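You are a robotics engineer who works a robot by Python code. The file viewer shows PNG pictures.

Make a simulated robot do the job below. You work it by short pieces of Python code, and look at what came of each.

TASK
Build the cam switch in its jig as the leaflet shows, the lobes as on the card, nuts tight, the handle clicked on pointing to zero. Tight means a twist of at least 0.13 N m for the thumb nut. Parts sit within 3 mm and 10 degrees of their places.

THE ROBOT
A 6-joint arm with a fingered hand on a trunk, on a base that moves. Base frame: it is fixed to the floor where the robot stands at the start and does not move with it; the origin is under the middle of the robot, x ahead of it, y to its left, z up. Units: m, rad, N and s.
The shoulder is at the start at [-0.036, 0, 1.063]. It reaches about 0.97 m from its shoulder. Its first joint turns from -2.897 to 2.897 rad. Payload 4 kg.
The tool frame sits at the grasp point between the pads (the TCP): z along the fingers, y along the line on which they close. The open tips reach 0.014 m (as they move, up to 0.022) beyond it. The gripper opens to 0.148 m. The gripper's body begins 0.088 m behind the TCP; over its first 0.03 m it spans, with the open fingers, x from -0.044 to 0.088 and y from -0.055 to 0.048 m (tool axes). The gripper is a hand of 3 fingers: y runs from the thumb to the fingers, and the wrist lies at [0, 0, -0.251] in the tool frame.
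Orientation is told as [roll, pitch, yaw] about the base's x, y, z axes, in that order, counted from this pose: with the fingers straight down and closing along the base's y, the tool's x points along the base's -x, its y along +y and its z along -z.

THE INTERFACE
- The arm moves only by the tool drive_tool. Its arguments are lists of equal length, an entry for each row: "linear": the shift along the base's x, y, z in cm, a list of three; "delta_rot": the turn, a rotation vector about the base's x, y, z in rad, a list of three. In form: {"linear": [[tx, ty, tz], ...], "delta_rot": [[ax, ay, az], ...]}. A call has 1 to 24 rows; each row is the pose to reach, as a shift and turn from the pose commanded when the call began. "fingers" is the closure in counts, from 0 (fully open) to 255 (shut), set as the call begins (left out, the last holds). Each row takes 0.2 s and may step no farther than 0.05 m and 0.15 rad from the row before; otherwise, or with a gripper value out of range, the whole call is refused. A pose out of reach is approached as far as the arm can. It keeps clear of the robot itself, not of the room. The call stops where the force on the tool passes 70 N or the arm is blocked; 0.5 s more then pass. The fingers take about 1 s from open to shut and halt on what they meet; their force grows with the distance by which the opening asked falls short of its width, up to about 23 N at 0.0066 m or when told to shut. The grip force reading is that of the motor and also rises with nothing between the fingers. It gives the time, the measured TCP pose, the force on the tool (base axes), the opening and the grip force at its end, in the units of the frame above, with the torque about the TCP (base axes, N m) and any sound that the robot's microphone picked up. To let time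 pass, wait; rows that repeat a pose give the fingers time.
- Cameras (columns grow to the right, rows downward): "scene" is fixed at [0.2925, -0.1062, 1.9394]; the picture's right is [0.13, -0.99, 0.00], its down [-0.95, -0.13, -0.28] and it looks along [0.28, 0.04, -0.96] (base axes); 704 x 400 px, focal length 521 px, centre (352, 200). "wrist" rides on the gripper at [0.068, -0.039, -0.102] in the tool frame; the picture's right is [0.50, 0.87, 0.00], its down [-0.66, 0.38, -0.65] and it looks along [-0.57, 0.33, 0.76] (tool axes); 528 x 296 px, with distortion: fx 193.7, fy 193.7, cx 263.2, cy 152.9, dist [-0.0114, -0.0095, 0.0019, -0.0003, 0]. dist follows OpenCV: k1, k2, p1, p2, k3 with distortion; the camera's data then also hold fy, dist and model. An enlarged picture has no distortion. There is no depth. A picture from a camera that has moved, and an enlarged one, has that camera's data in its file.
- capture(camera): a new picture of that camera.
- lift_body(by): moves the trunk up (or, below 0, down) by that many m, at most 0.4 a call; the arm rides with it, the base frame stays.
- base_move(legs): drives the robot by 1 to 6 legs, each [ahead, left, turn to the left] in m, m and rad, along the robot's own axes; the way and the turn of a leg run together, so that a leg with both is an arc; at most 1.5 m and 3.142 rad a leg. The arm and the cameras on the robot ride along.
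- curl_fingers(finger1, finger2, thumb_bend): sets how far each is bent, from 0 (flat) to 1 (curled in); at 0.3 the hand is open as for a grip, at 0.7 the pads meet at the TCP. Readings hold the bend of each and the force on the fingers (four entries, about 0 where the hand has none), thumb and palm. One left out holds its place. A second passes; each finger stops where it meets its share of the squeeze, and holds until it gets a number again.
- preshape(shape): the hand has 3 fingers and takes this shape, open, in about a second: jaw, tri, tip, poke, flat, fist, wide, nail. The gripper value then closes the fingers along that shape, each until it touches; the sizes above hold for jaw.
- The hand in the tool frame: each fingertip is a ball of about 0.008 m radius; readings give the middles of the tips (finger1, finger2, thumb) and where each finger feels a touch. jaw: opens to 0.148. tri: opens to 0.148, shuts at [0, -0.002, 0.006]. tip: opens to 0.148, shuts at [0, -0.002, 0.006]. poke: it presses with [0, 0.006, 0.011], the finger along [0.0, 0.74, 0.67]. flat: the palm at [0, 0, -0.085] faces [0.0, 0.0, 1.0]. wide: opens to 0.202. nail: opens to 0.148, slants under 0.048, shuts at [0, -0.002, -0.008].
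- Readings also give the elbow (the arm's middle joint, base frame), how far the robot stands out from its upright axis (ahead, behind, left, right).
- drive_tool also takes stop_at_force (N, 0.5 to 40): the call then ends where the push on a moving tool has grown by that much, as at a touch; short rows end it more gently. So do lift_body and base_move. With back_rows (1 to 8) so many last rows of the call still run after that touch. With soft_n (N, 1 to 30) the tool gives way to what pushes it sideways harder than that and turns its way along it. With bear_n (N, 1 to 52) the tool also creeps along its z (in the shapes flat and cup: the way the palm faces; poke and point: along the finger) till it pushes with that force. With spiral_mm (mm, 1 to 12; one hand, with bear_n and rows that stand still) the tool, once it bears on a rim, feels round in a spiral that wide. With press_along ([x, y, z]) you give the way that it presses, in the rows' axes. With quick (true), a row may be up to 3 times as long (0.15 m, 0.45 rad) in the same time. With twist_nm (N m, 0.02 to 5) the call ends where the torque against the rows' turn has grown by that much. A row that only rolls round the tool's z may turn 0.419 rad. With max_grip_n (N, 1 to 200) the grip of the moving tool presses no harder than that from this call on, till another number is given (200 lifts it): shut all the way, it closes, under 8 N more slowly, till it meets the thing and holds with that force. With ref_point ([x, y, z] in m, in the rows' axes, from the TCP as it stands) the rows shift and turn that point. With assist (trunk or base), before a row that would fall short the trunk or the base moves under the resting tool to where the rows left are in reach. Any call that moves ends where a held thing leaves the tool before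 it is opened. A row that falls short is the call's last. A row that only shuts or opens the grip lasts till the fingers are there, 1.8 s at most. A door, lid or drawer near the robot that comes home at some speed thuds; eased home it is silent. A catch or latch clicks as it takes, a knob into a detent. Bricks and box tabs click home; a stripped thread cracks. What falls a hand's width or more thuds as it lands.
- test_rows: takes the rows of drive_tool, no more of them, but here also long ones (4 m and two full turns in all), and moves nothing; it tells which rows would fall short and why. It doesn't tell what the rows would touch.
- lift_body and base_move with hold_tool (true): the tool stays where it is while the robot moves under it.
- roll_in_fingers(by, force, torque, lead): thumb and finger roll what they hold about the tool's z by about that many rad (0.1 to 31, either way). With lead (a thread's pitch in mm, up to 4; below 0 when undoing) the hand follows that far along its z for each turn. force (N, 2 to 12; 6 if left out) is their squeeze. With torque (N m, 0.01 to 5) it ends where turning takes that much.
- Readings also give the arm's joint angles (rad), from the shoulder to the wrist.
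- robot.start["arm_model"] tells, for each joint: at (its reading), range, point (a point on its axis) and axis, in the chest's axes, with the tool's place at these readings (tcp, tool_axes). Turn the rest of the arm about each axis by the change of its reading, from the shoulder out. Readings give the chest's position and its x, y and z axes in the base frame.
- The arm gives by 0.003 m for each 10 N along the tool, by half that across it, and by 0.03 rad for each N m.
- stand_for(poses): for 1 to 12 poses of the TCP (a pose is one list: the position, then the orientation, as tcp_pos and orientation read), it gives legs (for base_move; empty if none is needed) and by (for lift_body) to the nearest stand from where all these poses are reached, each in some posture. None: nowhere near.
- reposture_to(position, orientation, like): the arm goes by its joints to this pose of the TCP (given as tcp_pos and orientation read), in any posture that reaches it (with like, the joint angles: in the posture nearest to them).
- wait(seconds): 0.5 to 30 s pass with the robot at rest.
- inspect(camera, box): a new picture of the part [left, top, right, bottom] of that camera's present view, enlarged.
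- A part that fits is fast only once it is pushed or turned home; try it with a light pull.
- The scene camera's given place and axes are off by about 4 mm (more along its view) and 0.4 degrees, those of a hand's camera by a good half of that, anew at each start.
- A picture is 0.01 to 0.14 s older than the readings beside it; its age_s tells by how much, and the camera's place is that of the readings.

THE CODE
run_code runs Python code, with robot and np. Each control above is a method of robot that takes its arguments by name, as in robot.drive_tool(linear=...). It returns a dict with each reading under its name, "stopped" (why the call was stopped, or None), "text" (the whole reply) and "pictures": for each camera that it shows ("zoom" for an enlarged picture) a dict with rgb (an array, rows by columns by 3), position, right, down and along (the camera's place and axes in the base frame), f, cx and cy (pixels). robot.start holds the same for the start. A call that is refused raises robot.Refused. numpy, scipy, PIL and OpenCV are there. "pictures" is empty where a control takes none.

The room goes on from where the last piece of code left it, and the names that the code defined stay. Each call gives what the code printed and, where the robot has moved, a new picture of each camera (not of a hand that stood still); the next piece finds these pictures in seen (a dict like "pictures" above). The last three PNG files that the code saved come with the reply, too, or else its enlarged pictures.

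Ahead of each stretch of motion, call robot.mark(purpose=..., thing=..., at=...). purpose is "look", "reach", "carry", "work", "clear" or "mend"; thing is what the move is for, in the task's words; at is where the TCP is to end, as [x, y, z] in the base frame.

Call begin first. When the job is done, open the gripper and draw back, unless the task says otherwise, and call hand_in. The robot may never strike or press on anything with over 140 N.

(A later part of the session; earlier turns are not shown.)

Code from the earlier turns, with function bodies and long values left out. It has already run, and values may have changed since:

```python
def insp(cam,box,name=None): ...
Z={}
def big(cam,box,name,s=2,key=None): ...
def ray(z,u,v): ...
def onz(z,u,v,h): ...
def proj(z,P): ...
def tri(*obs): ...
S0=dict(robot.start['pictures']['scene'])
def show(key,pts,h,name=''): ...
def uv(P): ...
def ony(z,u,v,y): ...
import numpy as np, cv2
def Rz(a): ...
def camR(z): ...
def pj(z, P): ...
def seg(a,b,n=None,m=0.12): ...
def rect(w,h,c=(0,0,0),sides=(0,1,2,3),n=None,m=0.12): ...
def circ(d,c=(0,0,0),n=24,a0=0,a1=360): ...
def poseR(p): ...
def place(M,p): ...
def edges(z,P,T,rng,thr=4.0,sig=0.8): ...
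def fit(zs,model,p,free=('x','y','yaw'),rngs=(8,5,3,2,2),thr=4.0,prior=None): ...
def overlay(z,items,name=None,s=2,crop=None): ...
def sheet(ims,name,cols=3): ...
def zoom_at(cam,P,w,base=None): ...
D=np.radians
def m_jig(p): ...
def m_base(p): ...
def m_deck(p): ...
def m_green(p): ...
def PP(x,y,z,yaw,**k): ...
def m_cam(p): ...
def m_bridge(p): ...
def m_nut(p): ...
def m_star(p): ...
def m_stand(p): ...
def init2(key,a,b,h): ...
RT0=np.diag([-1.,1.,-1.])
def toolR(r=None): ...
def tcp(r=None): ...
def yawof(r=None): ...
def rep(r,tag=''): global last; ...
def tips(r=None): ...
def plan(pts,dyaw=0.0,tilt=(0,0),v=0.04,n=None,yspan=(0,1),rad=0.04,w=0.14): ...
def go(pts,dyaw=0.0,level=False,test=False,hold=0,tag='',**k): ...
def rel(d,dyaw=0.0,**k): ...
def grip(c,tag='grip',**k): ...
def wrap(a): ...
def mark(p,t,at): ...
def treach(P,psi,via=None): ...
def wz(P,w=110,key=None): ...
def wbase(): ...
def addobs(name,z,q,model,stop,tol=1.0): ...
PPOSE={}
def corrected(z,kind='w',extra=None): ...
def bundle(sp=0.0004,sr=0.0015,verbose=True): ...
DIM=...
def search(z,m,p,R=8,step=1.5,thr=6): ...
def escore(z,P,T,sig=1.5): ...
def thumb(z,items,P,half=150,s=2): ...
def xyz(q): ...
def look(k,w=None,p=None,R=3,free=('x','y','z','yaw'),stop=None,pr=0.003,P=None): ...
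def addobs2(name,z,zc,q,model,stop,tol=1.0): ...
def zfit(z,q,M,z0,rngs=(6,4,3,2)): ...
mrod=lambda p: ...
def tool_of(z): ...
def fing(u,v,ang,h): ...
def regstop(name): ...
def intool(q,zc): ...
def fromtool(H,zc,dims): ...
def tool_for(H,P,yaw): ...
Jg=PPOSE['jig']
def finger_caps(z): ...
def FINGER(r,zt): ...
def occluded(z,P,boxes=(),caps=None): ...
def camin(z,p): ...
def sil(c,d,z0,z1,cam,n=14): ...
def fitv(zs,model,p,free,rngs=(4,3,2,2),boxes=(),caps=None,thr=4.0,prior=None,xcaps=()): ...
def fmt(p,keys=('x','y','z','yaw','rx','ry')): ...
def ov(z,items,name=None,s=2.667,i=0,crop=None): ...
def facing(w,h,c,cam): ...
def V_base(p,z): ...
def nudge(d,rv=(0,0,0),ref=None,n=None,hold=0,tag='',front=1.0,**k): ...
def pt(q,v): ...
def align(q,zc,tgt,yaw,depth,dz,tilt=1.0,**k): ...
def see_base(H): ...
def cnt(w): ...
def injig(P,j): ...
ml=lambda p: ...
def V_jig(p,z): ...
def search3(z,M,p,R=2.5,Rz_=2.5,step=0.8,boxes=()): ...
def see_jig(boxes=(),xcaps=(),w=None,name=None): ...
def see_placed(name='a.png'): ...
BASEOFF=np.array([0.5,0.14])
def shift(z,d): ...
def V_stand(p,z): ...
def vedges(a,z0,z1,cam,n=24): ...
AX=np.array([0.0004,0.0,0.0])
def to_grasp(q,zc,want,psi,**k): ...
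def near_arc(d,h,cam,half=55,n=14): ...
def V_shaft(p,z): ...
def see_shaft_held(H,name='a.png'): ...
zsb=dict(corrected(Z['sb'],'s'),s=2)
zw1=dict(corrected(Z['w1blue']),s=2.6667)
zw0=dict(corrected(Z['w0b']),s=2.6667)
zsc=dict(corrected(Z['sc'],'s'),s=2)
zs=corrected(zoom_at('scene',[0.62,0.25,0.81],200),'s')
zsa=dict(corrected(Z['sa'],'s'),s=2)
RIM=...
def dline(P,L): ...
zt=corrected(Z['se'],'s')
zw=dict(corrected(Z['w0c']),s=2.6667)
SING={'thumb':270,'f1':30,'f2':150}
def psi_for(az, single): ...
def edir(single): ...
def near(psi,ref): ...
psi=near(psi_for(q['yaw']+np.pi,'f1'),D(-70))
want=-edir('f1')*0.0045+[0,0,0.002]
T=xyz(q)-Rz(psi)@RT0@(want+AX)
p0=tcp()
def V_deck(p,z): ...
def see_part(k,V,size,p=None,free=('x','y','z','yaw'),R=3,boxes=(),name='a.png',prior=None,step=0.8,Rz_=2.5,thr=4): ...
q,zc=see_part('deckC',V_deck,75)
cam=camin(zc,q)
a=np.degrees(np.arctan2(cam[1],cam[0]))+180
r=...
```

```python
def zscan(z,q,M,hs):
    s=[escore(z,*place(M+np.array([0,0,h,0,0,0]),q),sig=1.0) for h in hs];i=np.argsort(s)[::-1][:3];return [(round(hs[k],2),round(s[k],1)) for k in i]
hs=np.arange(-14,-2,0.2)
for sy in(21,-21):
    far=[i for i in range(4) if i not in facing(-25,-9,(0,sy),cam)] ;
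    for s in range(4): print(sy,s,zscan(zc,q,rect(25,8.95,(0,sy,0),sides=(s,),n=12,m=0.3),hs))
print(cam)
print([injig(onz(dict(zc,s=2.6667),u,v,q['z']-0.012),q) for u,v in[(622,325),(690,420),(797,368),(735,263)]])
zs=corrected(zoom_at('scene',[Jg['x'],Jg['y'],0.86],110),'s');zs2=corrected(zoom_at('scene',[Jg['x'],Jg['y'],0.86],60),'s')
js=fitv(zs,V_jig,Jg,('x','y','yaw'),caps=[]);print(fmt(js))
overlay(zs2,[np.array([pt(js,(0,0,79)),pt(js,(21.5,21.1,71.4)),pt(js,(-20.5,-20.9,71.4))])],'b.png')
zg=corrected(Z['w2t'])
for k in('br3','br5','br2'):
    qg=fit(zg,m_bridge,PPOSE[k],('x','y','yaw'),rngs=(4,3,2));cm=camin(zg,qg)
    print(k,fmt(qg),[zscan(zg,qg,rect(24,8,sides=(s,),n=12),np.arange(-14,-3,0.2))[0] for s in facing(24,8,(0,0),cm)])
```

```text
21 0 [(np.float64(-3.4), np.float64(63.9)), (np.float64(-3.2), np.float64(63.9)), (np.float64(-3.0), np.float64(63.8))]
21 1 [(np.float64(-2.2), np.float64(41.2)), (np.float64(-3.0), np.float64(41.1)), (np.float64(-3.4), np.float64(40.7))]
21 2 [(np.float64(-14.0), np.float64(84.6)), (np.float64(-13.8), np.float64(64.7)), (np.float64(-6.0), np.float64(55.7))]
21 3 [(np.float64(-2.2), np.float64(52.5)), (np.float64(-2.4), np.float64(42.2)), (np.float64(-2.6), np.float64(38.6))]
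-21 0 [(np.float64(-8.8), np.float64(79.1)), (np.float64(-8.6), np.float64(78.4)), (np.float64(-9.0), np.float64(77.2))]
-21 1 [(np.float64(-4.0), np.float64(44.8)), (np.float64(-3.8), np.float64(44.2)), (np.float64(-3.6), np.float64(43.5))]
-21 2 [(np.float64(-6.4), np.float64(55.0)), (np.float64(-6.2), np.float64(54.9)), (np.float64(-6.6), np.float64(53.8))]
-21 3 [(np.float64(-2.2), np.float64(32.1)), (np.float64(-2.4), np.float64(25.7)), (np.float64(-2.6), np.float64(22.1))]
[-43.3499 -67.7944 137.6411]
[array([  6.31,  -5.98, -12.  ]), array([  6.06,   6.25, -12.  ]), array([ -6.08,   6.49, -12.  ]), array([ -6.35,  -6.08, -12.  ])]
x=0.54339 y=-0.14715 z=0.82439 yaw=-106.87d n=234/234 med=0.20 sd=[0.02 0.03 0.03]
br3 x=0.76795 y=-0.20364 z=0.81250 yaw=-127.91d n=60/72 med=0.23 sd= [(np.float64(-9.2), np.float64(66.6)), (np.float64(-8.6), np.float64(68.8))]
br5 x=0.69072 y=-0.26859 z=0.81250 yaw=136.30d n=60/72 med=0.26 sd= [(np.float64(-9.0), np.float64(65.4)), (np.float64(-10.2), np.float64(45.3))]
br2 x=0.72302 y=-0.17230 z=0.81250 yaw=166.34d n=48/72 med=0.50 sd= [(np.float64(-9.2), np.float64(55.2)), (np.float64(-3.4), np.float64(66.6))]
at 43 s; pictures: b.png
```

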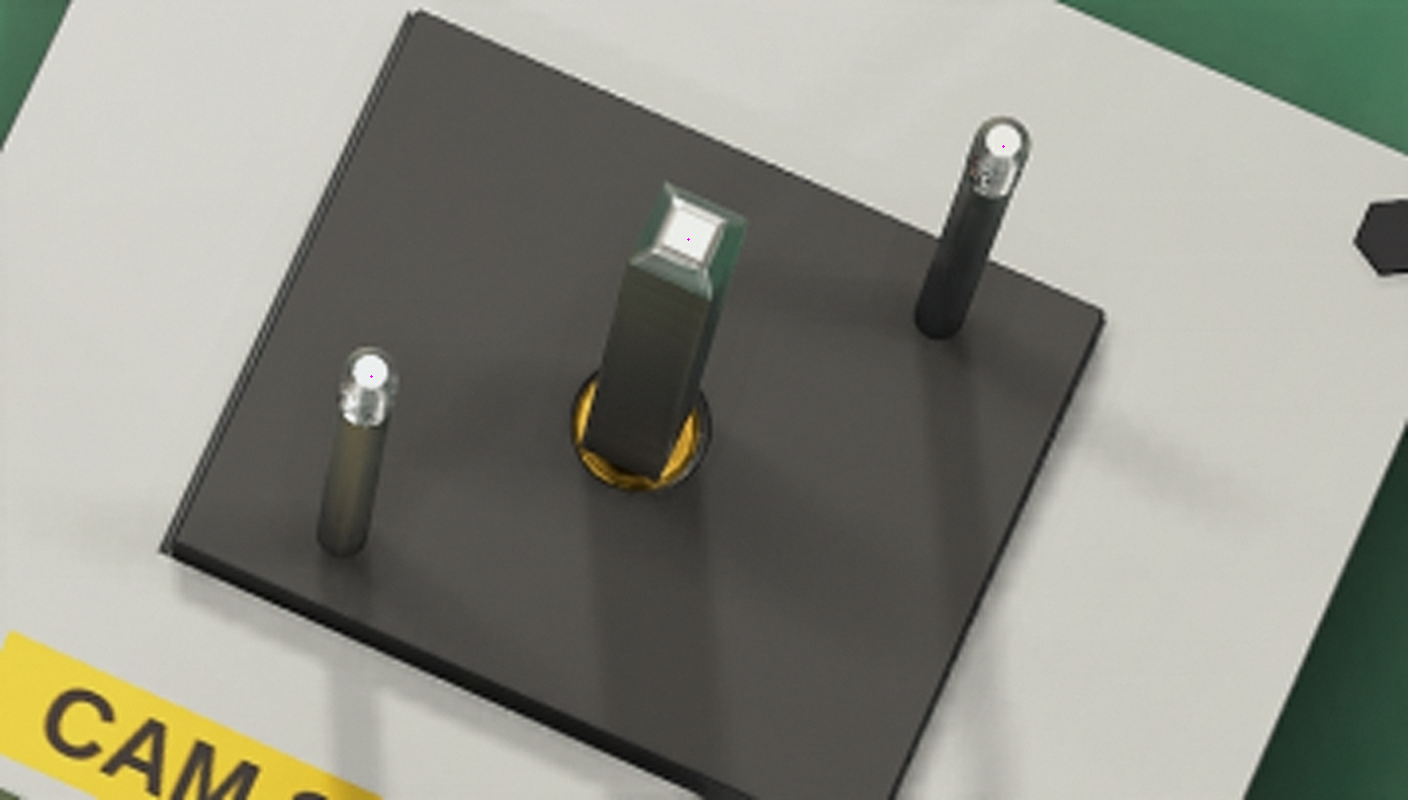

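```python
to_grasp(q,zc,want,near(psi_for(q['yaw']+np.pi,'f1'),D(-70)),n=4,front=0.5)
grip(255,max_grip_n=10);print(tips())
def repick(k,V,size,want,R=3,**kw):
    """fit the part just gripped, starting from where it should lie in the tool"""
    b=corrected(wbase());Rt,Ot=tool_of(b);P=Ot+Rt@(np.array(want)+AX)
    p=dict(PPOSE[k],x=P[0],y=P[1],z=P[2],yaw=kw.pop('yaw',PPOSE[k]['yaw']))
    return see_part(k,V,size,p=p,R=R,**kw)
q,zc=repick('deckC',V_deck,75,want,free=('x','y','z','yaw','rx','ry'))
```

```text
nudge mm [ -1.17   1.41 -33.29] deg [0.   0.   0.03]
 t=44.6 stop: None | tcp [0.6191, 0.1541, 0.8208] ori(deg) [  0.29   0.   -72.31] F [0.1, 0.2, 0.6] M [0.02, -0.01, 0.01] | w 0.0762 gf 0.1 ff [0.1, 0.1, 0.0, 0.0, 0.1, 0.1] J7 0.525
   > joints allow a turn about the tool's z of: [2.443, -3.491]
grip t=45.7 stop: None | tcp [0.619, 0.1541, 0.8209] ori(deg) [  0.17   0.   -72.36] F [-0.3, 0.4, 0.2] M [0.0, -0.04, -0.01] | w 0.0617 gf 0.0 ff [0.1, 0.5, 0.0, 0.0, 0.4, 0.0] J7 0.525
   > mean force: [-0.07, -0.03, -0.08]
   > touch: [-, [-0.032, 0.0158, 0.0059], [-0.0039, -0.0331, 0.0057]]
   > joints allow a turn about the tool's z of: [2.443, -3.491]
[[ 29.3  17.2   6.4]
 [-36.1  21.1   6.2]
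 [ -0.2 -40.2   4.9]]
deckC x=0.62090 y=0.14957 z=0.81898 yaw=-102.20d rx=0.20d ry=-0.03d n=271/273 med=0.14 sd=[0.05 0.04 0.1  0.04 0.11 0.09] | d [0.76 0.79 0.85] tool [-2.98 -1.29  1.16]
at 46 s; pictures: scene, wrist, a.png
```

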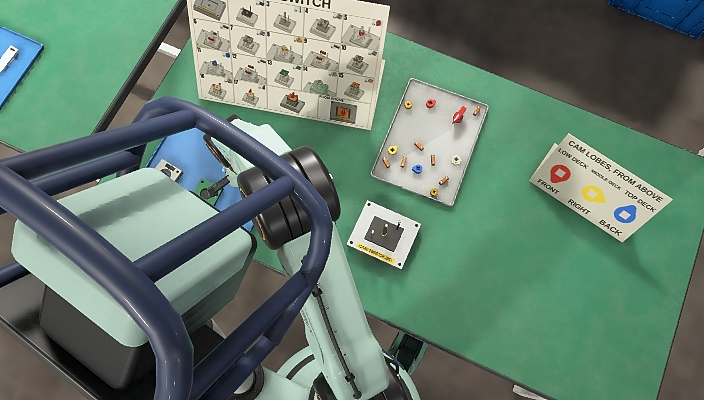

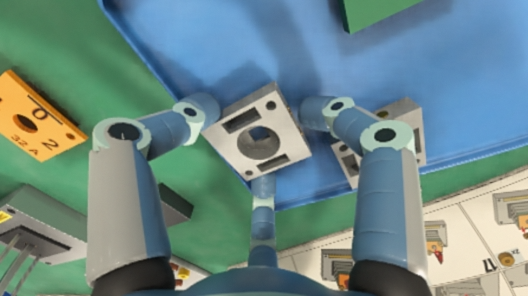

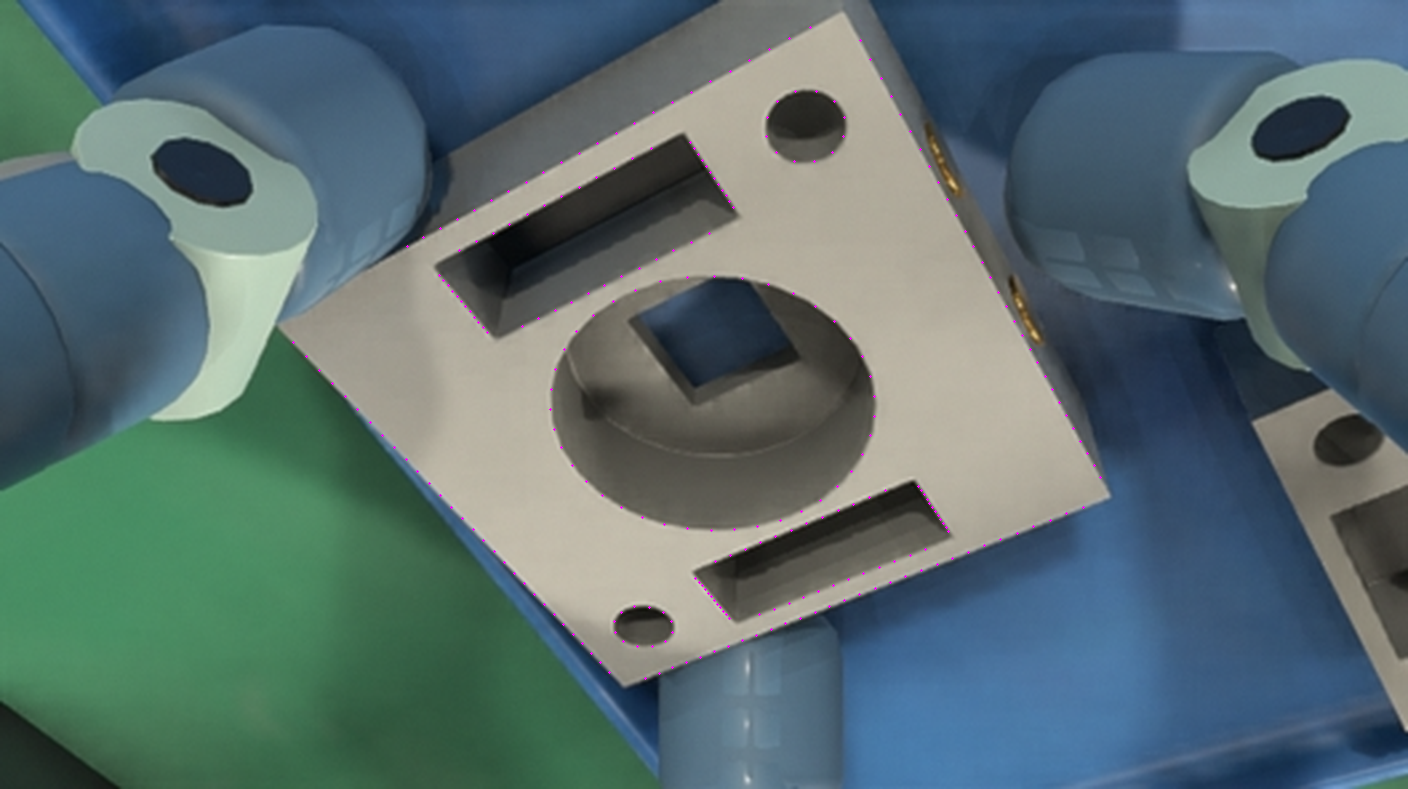

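```python
rep(robot.drive_tool(linear=[[0,0,0]]*3,delta_rot=[[0,0,0]]*3,fingers=255));print(tips())
q,zc=see_part('deckC',V_deck,75,p=q,free=('x','y','z','yaw','rx','ry'))
```

```text
t=46.8 stop: None | tcp [0.619, 0.1544, 0.8208] ori(deg) [  0.17   0.   -72.36] F [0.6, 0.9, -0.1] M [-0.01, 0.01, -0.04] | w 0.0571 gf 9.6 ff [7.5, 7.9, 0.0, 0.0, 7.9, 0.1] J7 0.525
   > mean force: [0.16, 0.62, 0.24]
   > touch: [[0.0174, 0.0116, 0.0045], [-0.0313, 0.0152, 0.0061], [-0.0026, -0.0327, 0.0045]]
   > joints allow a turn about the tool's z of: [2.443, -3.491]
[[ 23.1  14.    5. ]
 [-33.1  19.9   5.6]
 [ -0.2 -38.3   4.9]]
deckC x=0.62002 y=0.14710 z=0.81970 yaw=-103.04d rx=1.60d ry=-0.46d n=254/254 med=0.14 sd=[0.06 0.06 0.11 0.05 0.13 0.09] | d [-0.88 -2.47  0.71] tool [-5.31 -2.96  0.21]
at 47 s; pictures: scene, wrist, a.png
```

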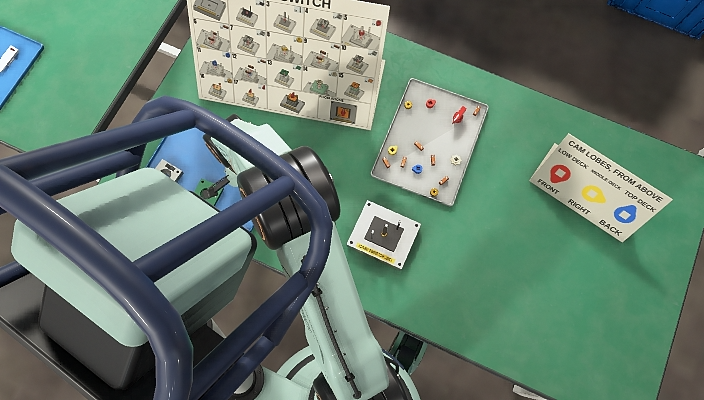

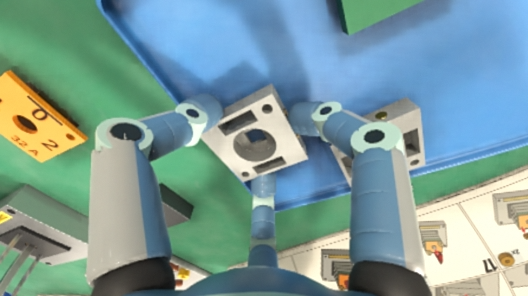

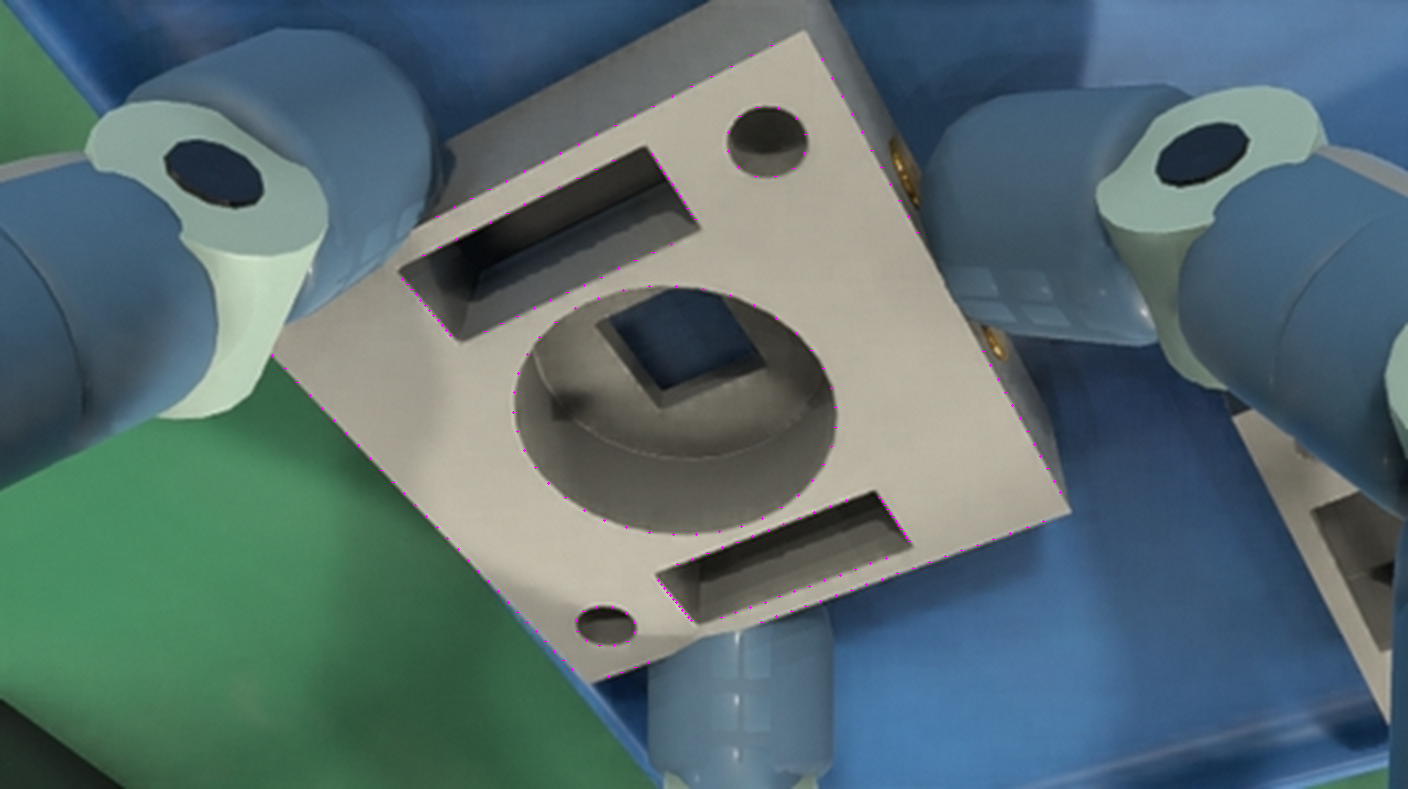

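```python
def carry_to(H,P,yaw,ztravel,ref=None,**k):
    T,psi=tool_for(H,P,yaw);psi=near(psi,yawof() if ref is None else ref);p0=tcp()
    k.setdefault('rad',0.05);k.setdefault('yspan',(0.12,0.88));k.setdefault('v',0.04)
    print('to',T,np.degrees(psi))
    pts=[[p0[0],p0[1],ztravel],[T[0],T[1],ztravel]]+([T] if ztravel-T[2]>0.002 else [])
    return go(pts,dyaw=psi-yawof(),level=True,**k)
def stack_xy(j): return xyz(j)+Rz(j['yaw'])@np.r_[BASEOFF/1000,0]
def rodcaps(j):
    c=stack_xy(j);R=Rz(j['yaw'])
    return [(c+R@np.array([s*.021,s*.021,0.004]),c+R@np.array([s*.021,s*.021,0.0714]),0.0035) for s in(1,-1)]+[(xyz(j)+[0,0,0.004],xyz(j)+[0,0,0.079],0.0065)]
STACK=[(dict(Jg,z=Jg['z']+0.004),(70,56,10))]
def see_held(k,V,size,H,box=None,free=('x','y','z','yaw','rx','ry'),name='a.png',R=2.4,jname=None,prior=None,thr=4):
    b=corrected(wbase());p=fromtool(H,b,DIM.get(k,{}))
    zc=corrected(wz(xyz(p),float(np.clip(size/1000/((xyz(p)-b['position'])@b['along'])*193.7*1.7,88,400))))
    q=search3(zc,V(p,zc),p,R=R,Rz_=1.6) if R else p
    q=fitv(zc,V,q,free,rngs=(4,3,2,2),xcaps=[c for c in rodcaps(Jg) if c[1][2]>q['z']],prior=prior,thr=thr)
    j,zJ=see_jig(STACK+([(q,box)] if box else []),xcaps=rodcaps(Jg),name=jname)
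    print(k,fmt(q),'tool',np.round(intool(q,zc)[0]*1000,2));print('  in jig',injig(xyz(q),j),'yaw',round(np.degrees(wrap(q['yaw']-j['yaw'])),2))
    if name: ov(zc,[(V,q)],name)
    return q,j,zc
H=intool(q,zc);c=stack_xy(Jg)
mark('carry','low deck',[c[0],c[1],0.845])
carry_to(H,[c[0],c[1],0.9245],Jg['yaw'],0.94)
q,j,zc=see_held('deckC',V_deck,75,H,(56,56,15),jname='b.png')
```

```text
to [ 0.545  -0.1418  0.9247] -76.1760359160336
 t=49.9 stop: None | tcp [0.5472, -0.1437, 0.926] ori(deg) [ -0.06  -0.11 -75.92] F [0.2, 0.6, -1.0] M [0.02, 0.0, 0.01] | w 0.0556 gf 9.6 ff [1.7, 10.3, 0.0, 0.1, 10.0, 0.1] J7 -0.194
   > touch: [[0.013, 0.0071, 0.0041], [-0.0316, 0.0161, 0.0057], [-0.0033, -0.0333, 0.0054]]
   > joints allow a turn about the tool's z of: [3.142, -2.793]
jig x=0.54288 y=-0.14572 z=0.82530 yaw=-106.85d n=190/190 med=0.09 sd=[0.03 0.04 0.13 0.04]
deckC x=0.54294 y=-0.15179 z=0.92620 yaw=-107.13d rx=3.71d ry=-0.18d n=101/115 med=0.13 sd=[0.1  0.1  0.19 0.12 0.21 0.14] tool [-6.89 -4.71 -0.66]
  in jig [  5.79   1.81 100.9 ] yaw -0.27
at 50 s; pictures: scene, wrist, b.png, a.png
```

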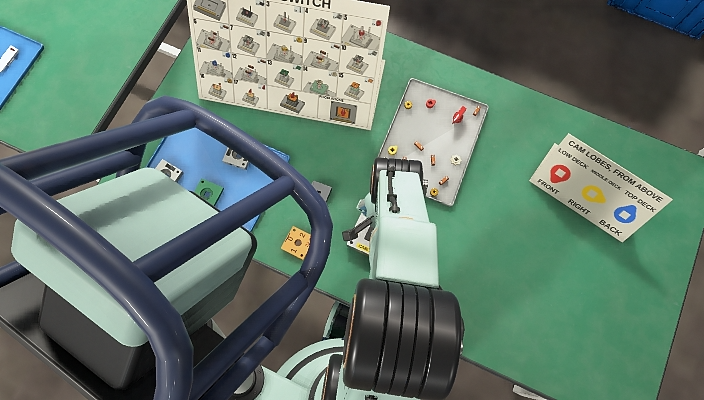

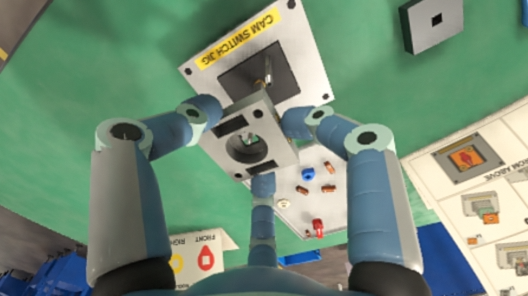

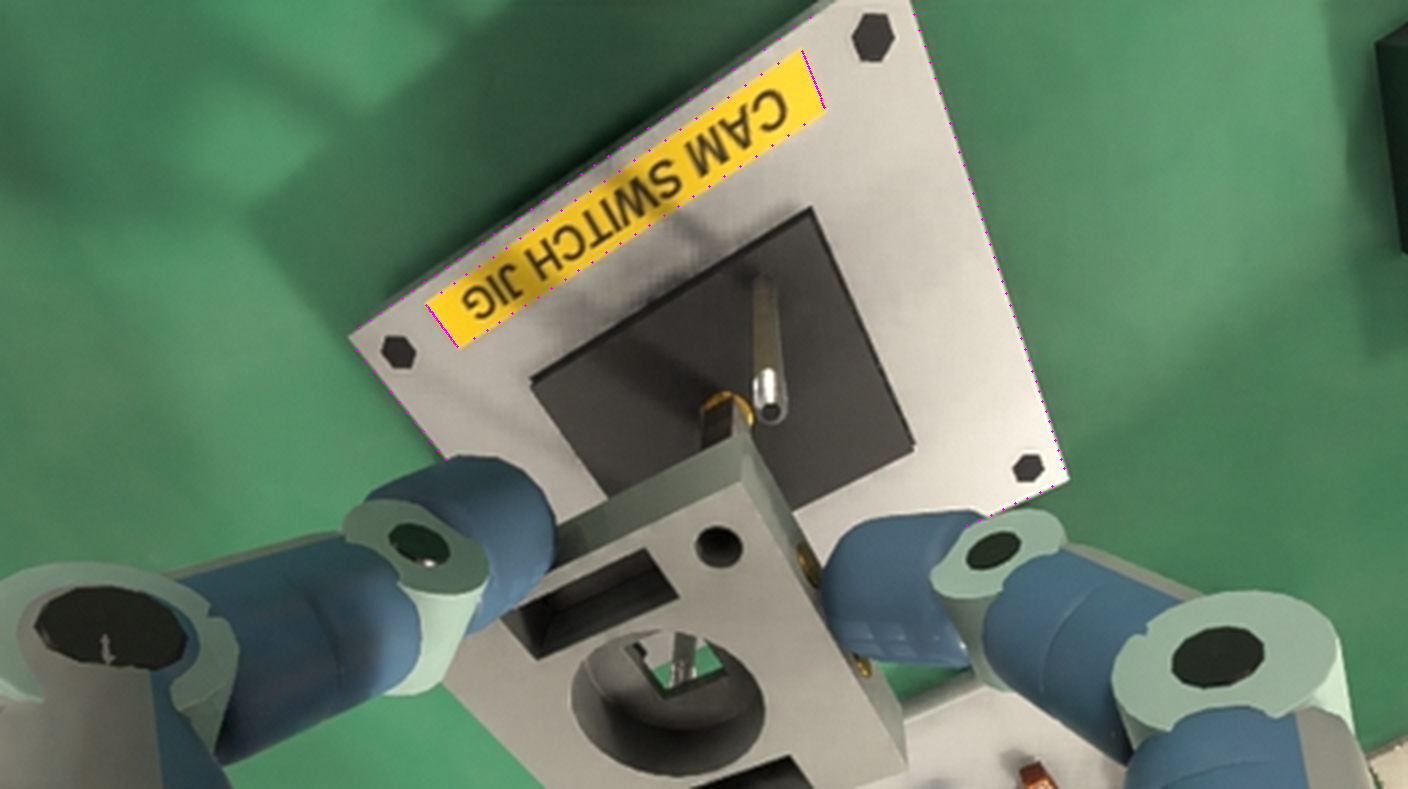

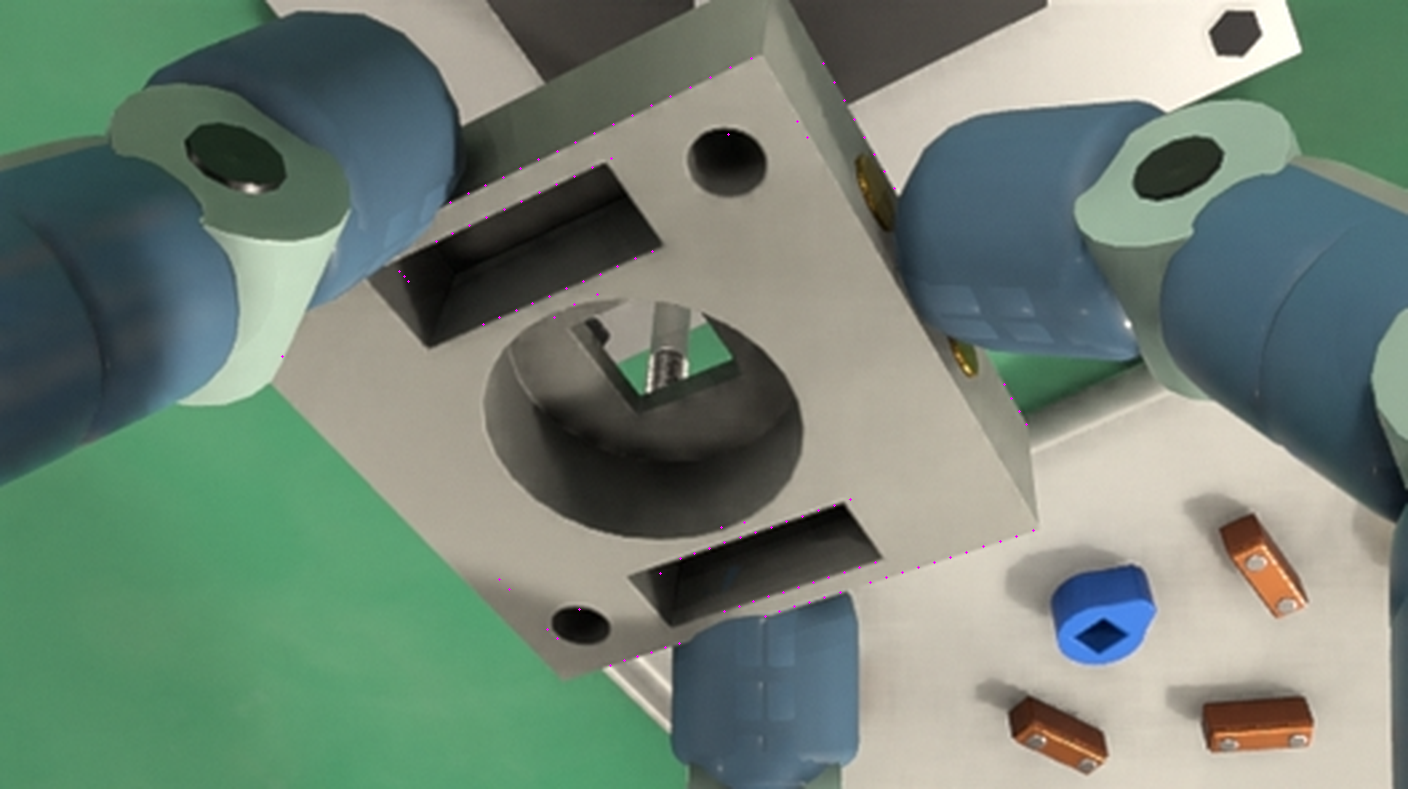

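```python
def robust_fit(zc,V,p,free,slide=None,tilts=(0,),xcaps=(),boxes=(),R=1.6,thr=4,prior=None):
    """try starts along the slide direction and about the tilt axis; keep the best"""
    best=None;starts=[]
    for s in (slide[1] if slide else [0]):
        for t in tilts:
            q=dict(p)
            if slide:
                d=slide[0]*s/1000;q['x']+=d[0];q['y']+=d[1];ax=np.cross([0,0,1],slide[0])*D(t);q['rx']=q.get('rx',0)+ax[0];q['ry']=q.get('ry',0)+ax[1]
            starts.append(search3(zc,V(q,zc),q,R=R,Rz_=1.6))
    starts.sort(key=lambda q:-escore(zc,*place(V(q,zc),q)))
    for q in starts[:4]:
        q=fitv(zc,V,q,free,rngs=(6,4,3,2,2),xcaps=xcaps,boxes=boxes,thr=thr,prior=prior)
        if best is None or q['_n']>best['_n']: best=q
    return best
def see_held(k,V,size,H,box=None,free=('x','y','z','yaw','rx','ry'),name='a.png',single=None,jname=None,prior=None,thr=4,R=1.6):
    b=corrected(wbase());p=fromtool(H,b,DIM.get(k,{}))
    zc=corrected(wz(xyz(p),float(np.clip(size/1000/((xyz(p)-b['position'])@b['along'])*193.7*1.7,88,400))))
    sl=None
    if single: 
        e=-tool_of(zc)[0]@edir(single);e[2]=0;sl=(e/np.linalg.norm(e),(0,3,6))
    q=robust_fit(zc,V,p,free,sl,(0,2.5) if single else (0,),[c for c in rodcaps(Jg) if c[1][2]>p['z']],R=R,thr=thr,prior=prior)
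    j,zJ=see_jig(STACK+([(q,box)] if box else []),xcaps=rodcaps(Jg),name=jname)
    print(k,fmt(q),'tool',np.round(intool(q,zc)[0]*1000,2));print('  in jig',injig(xyz(q),j),'yaw',round(np.degrees(wrap(q['yaw']-j['yaw'])),2))
    if name: ov(zc,[(V,q)],name)
    return q,j,zc
q,j,zc=see_held('deckC',V_deck,80,H,(56,56,15),single='f1');print(tips())
```

```text
jig x=0.54288 y=-0.14572 z=0.82530 yaw=-106.85d n=190/190 med=0.09 sd=[0.03 0.04 0.13 0.04]
deckC x=0.54231 y=-0.15574 z=0.92507 yaw=-107.11d rx=3.45d ry=-0.83d n=249/249 med=0.15 sd=[0.07 0.07 0.13 0.05 0.11 0.09] tool [-10.57  -6.27   0.48]
  in jig [ 9.75  2.35 99.76] yaw -0.25
[[ 19.8  11.4   4.2]
 [-33.1  19.9   5.6]
 [ -0.2 -38.3   4.9]]
at 50 s; pictures: a.png
```

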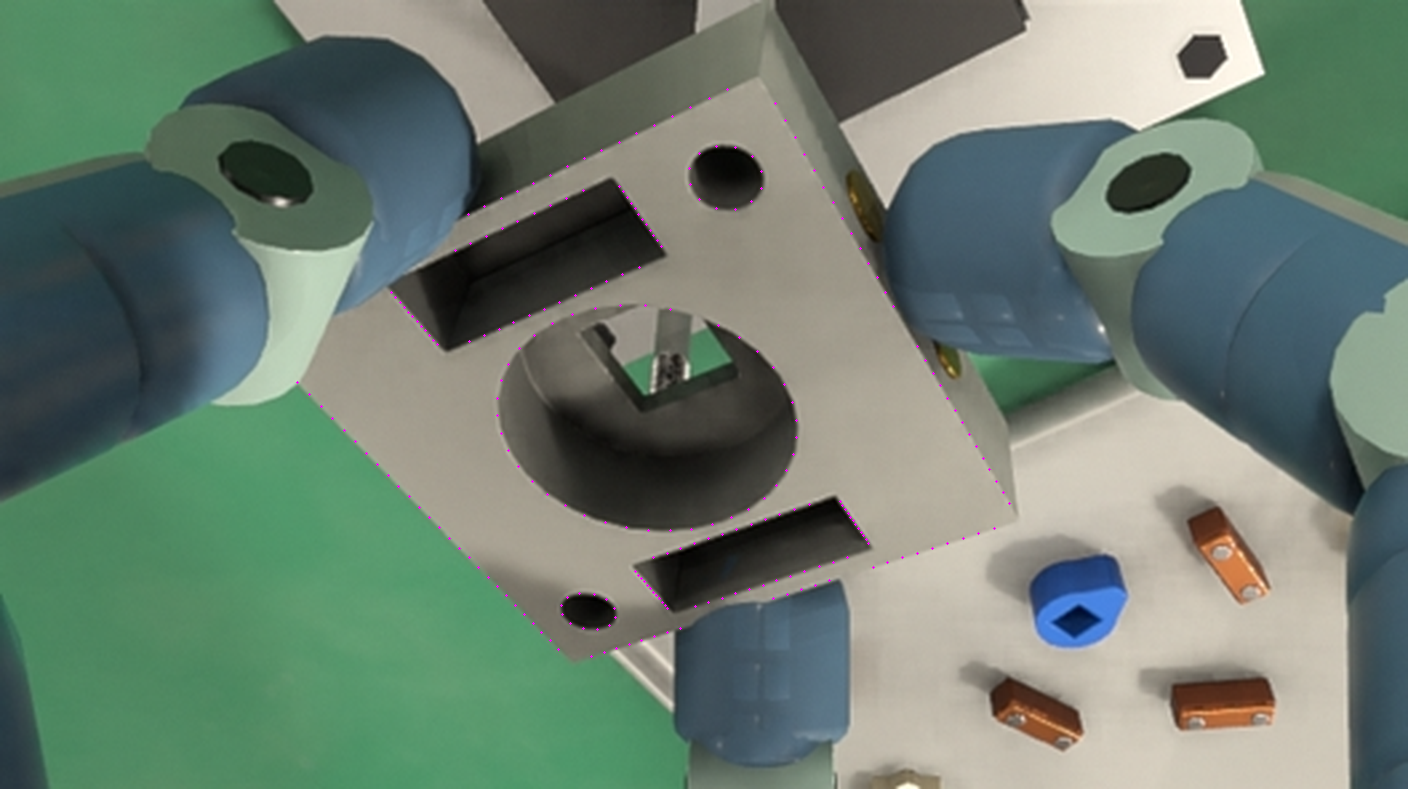

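```python
H=intool(q,zc)
align(q,zc,stack_xy(j),j['yaw'],15,-0.009,n=5,front=0.5)
q,j,zc=see_held('deckC',V_deck,80,H,(56,56,15),single='f1');print(tips())
```

```text
nudge mm [ 0.52  9.52 -9.73] deg [-3.45  0.83  0.25]
 t=51.2 stop: None | tcp [0.5477, -0.1335, 0.9149] ori(deg) [ -1.78  -3.04 -75.86] F [0.2, 0.7, 0.1] M [0.0, 0.0, -0.03] | w 0.0556 gf 9.7 ff [0.6, 10.2, 0.1, 0.0, 10.6, 0.0] J7 -0.01
   > touch: [[0.0131, 0.0067, 0.0052], [-0.0305, 0.0144, 0.0061], [-0.0031, -0.0338, 0.0048]]
   > joints allow a turn about the tool's z of: [2.967, -2.967]
jig x=0.54411 y=-0.14558 z=0.82520 yaw=-106.84d n=186/186 med=0.12 sd=[0.03 0.04 0.14 0.04]
deckC x=0.54406 y=-0.14497 z=0.91453 yaw=-107.31d rx=-0.87d ry=0.18d n=245/245 med=0.16 sd=[0.06 0.08 0.13 0.05 0.12 0.09] tool [-10.59  -6.45   0.7 ]
  in jig [-0.57 -0.22 89.33] yaw -0.47
[[ 19.8  11.4   4.2]
 [-34.1  18.4   6. ]
 [ -0.2 -38.3   4.9]]
at 51 s; pictures: scene, wrist, a.png
```

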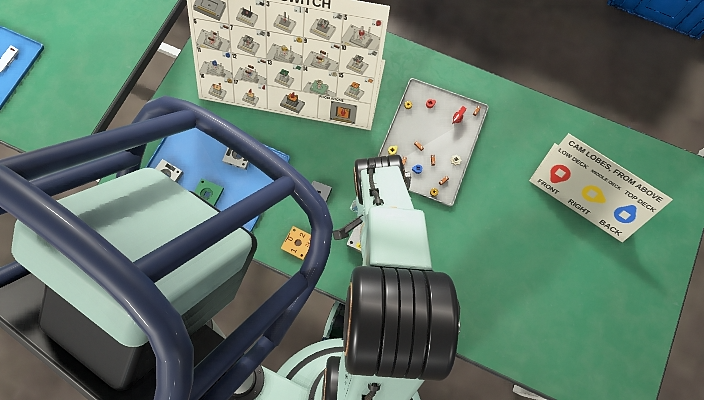

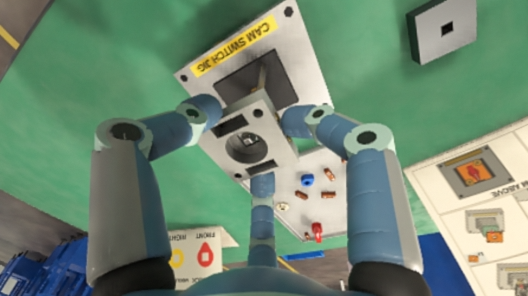

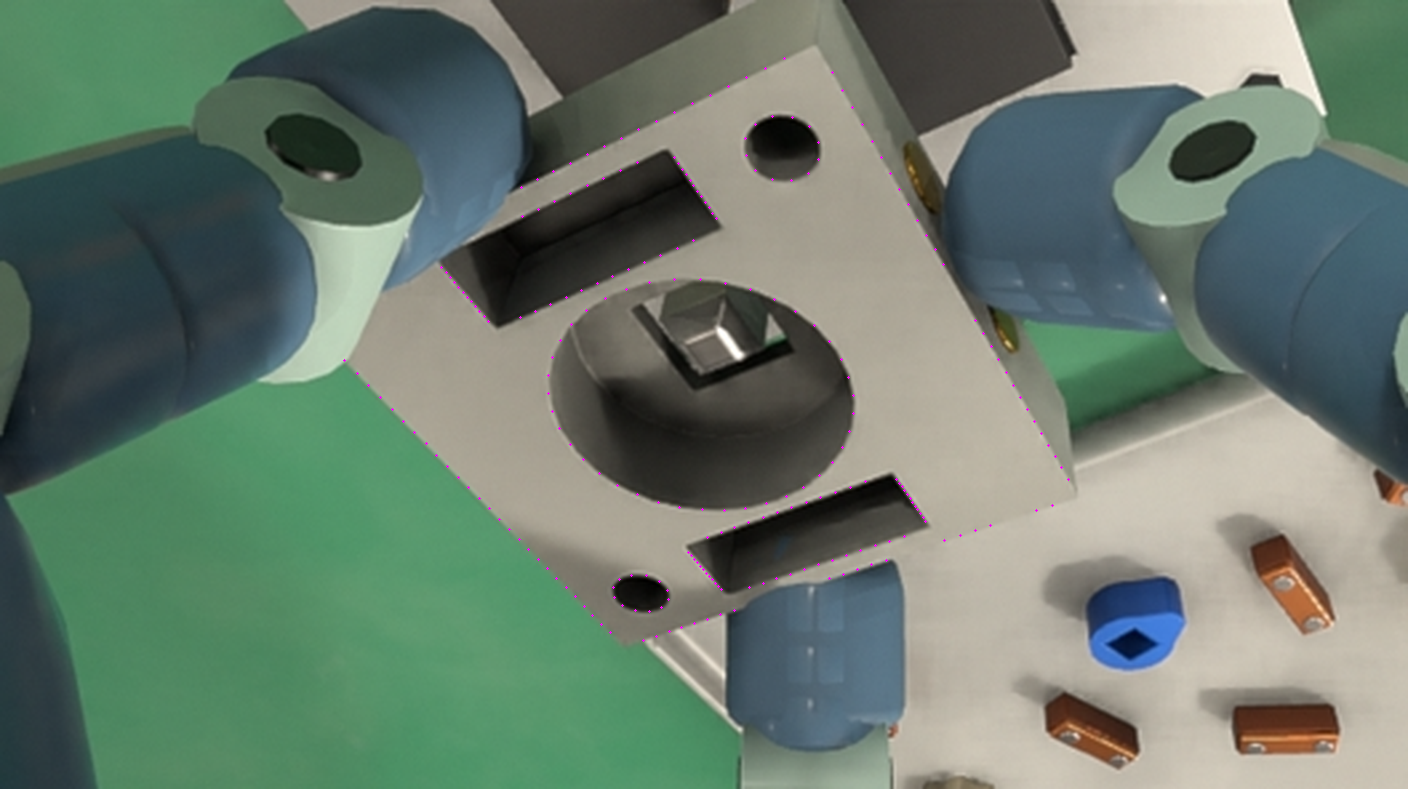

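```python
H=intool(q,zc)
align(q,zc,stack_xy(j),j['yaw'],15,-0.073,tilt=0.5,n=18,front=1/18,stop_at_force=3.5)
q,j,zc=see_held('deckC',V_deck,90,H,(56,56,15),single='f1');print(tips())
```

```text
nudge mm [ -0.04  -0.98 -72.9 ] deg [ 0.44 -0.09  0.47]
 t=52.8 stop: stopped in row 5: the force on the tool changed by as much as was asked; the commanded pose now lies on the row's line, as far along as the tool got | tcp [0.5464, -0.1352, 0.9005] ori(deg) [ -1.72  -2.52 -75.4 ] F [0.3, 1.1, -0.5] M [0.01, 0.0, 0.02] | w 0.0555 gf 9.8 ff [0.6, 10.6, 0.0, 0.1, 10.7, 0.1] J7 -0.033
   > touch: [[0.0126, 0.0065, 0.0055], [-0.0305, 0.0145, 0.005], [-0.0033, -0.0343, 0.0051]]
   > joints allow a turn about the tool's z of: [2.967, -2.967]
   > stopped in row 5: the force on the tool changed by as much as was asked; the commanded pose now lies on the row's line, as far along as the tool got
jig x=0.54426 y=-0.14610 z=0.82554 yaw=-106.83d n=184/185 med=0.12 sd=[0.03 0.04 0.13 0.04]
deckC x=0.54379 y=-0.14700 z=0.90153 yaw=-106.75d rx=0.43d ry=-0.04d n=250/250 med=0.16 sd=[0.07 0.08 0.13 0.06 0.12 0.1 ] tool [-10.56  -6.55   0.48]
  in jig [ 1.   -0.2  75.99] yaw 0.08
[[ 19.8  11.4   4.2]
 [-33.3  19.3   4.3]
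 [ -0.2 -38.3   4.9]]
at 53 s; pictures: scene, wrist, a.png
```

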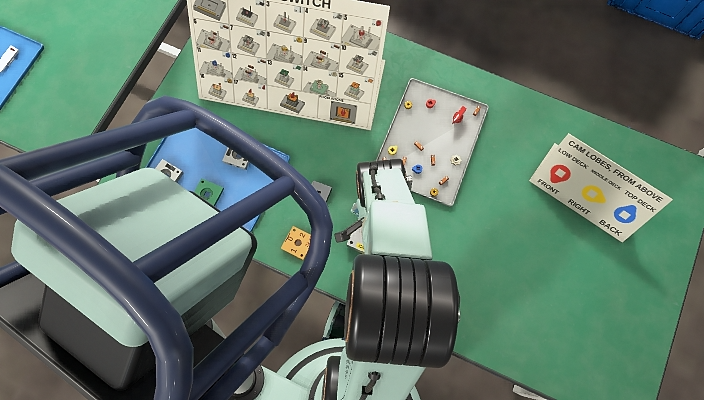

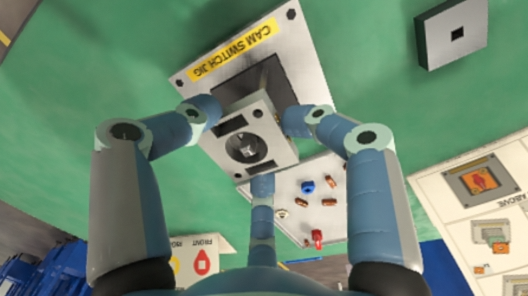

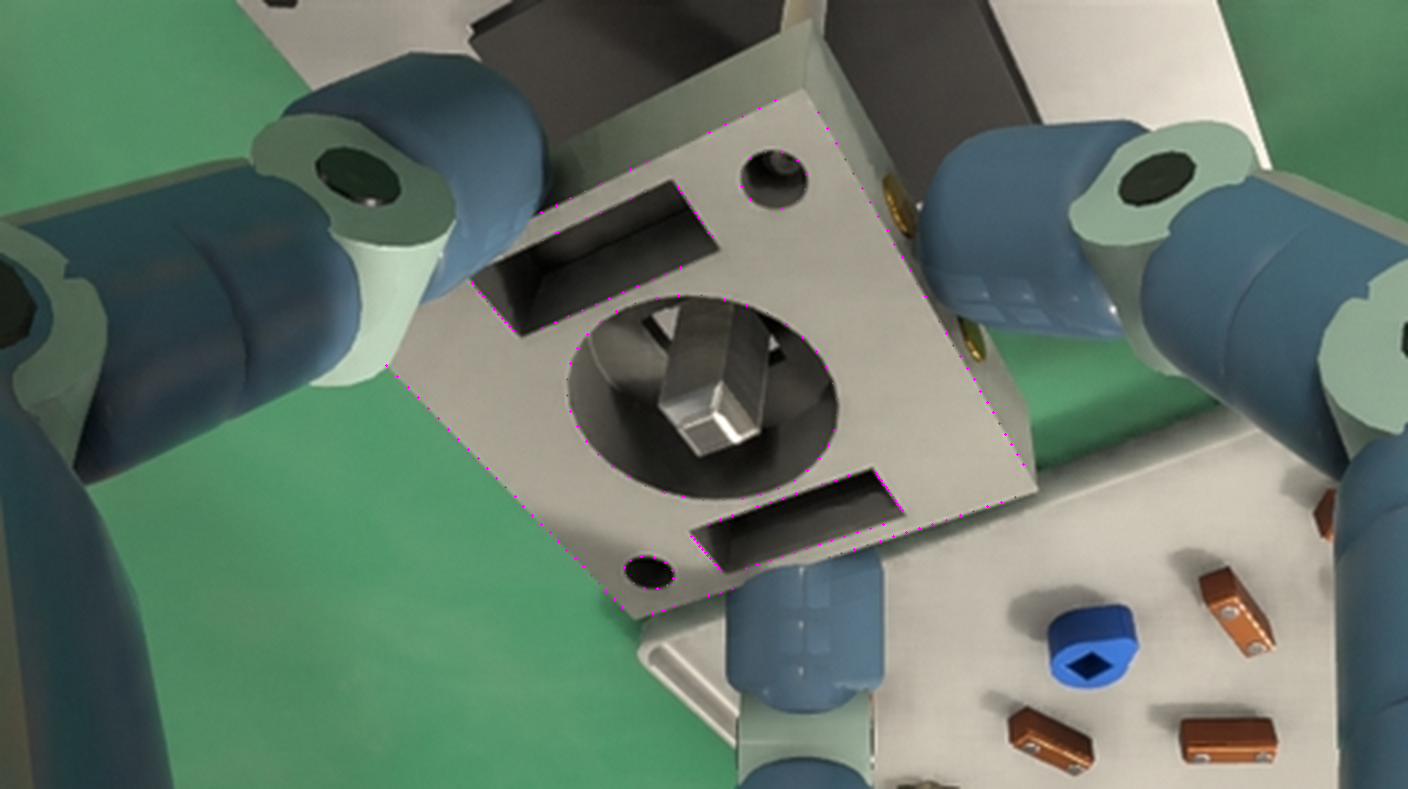

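```python
def see_base2(j,boxes,name='b.png'):
    zb=corrected(wz(xyz(j)+[0,0,0.015],130));c=stack_xy(j)
    p=dict(DIM['base'],x=c[0],y=c[1],z=j['z']+0.0043,yaw=j['yaw'],rd=4.7,rx=0,ry=0)
    def Vb(p,z):
        cam=camin(z,p);o=[rect(69.8,55.6,m=0.04)]
        for sg in(1,-1): o+=[sil((sg*21,sg*21),4.7,3,54,cam,30)]
        return np.vstack(o)
    p=fitv(zb,Vb,p,('x','y','yaw','rx','ry'),rngs=(5,3,2),boxes=boxes);print('base',fmt(p),'in jig',injig(xyz(p),j),'yaw',np.degrees(p['yaw']-j['yaw']))
    ov(zb,[(Vb,p)],name);return p
pb=see_base2(j,[(q,(56,56,15))])
for sg in(1,-1): print('rod at deck bottom, in deck frame',np.round(poseR(q).T@(pt(pb,(21*sg,21*sg,56))-xyz(q))*1000,2))
z=corrected(wz(pt(q,(-21,-21,0)),60));overlay(z,[place(circ(3,(-21,-21,67.4)),pb)[0]],'a.png',s=2.667)
```

```text
base x=0.54444 y=-0.14643 z=0.82984 yaw=-106.77d rx=-0.29d ry=-0.26d n=86/86 med=0.19 sd=[0.06 0.05 0.06 0.65 0.5 ] in jig [0.26 0.26 4.3 ] yaw 0.06031355263615894
rod at deck bottom, in deck frame [ 20.19  21.15 -15.32]
rod at deck bottom, in deck frame [-21.82 -20.83 -16.08]
at 53 s; pictures: b.png, a.png
```

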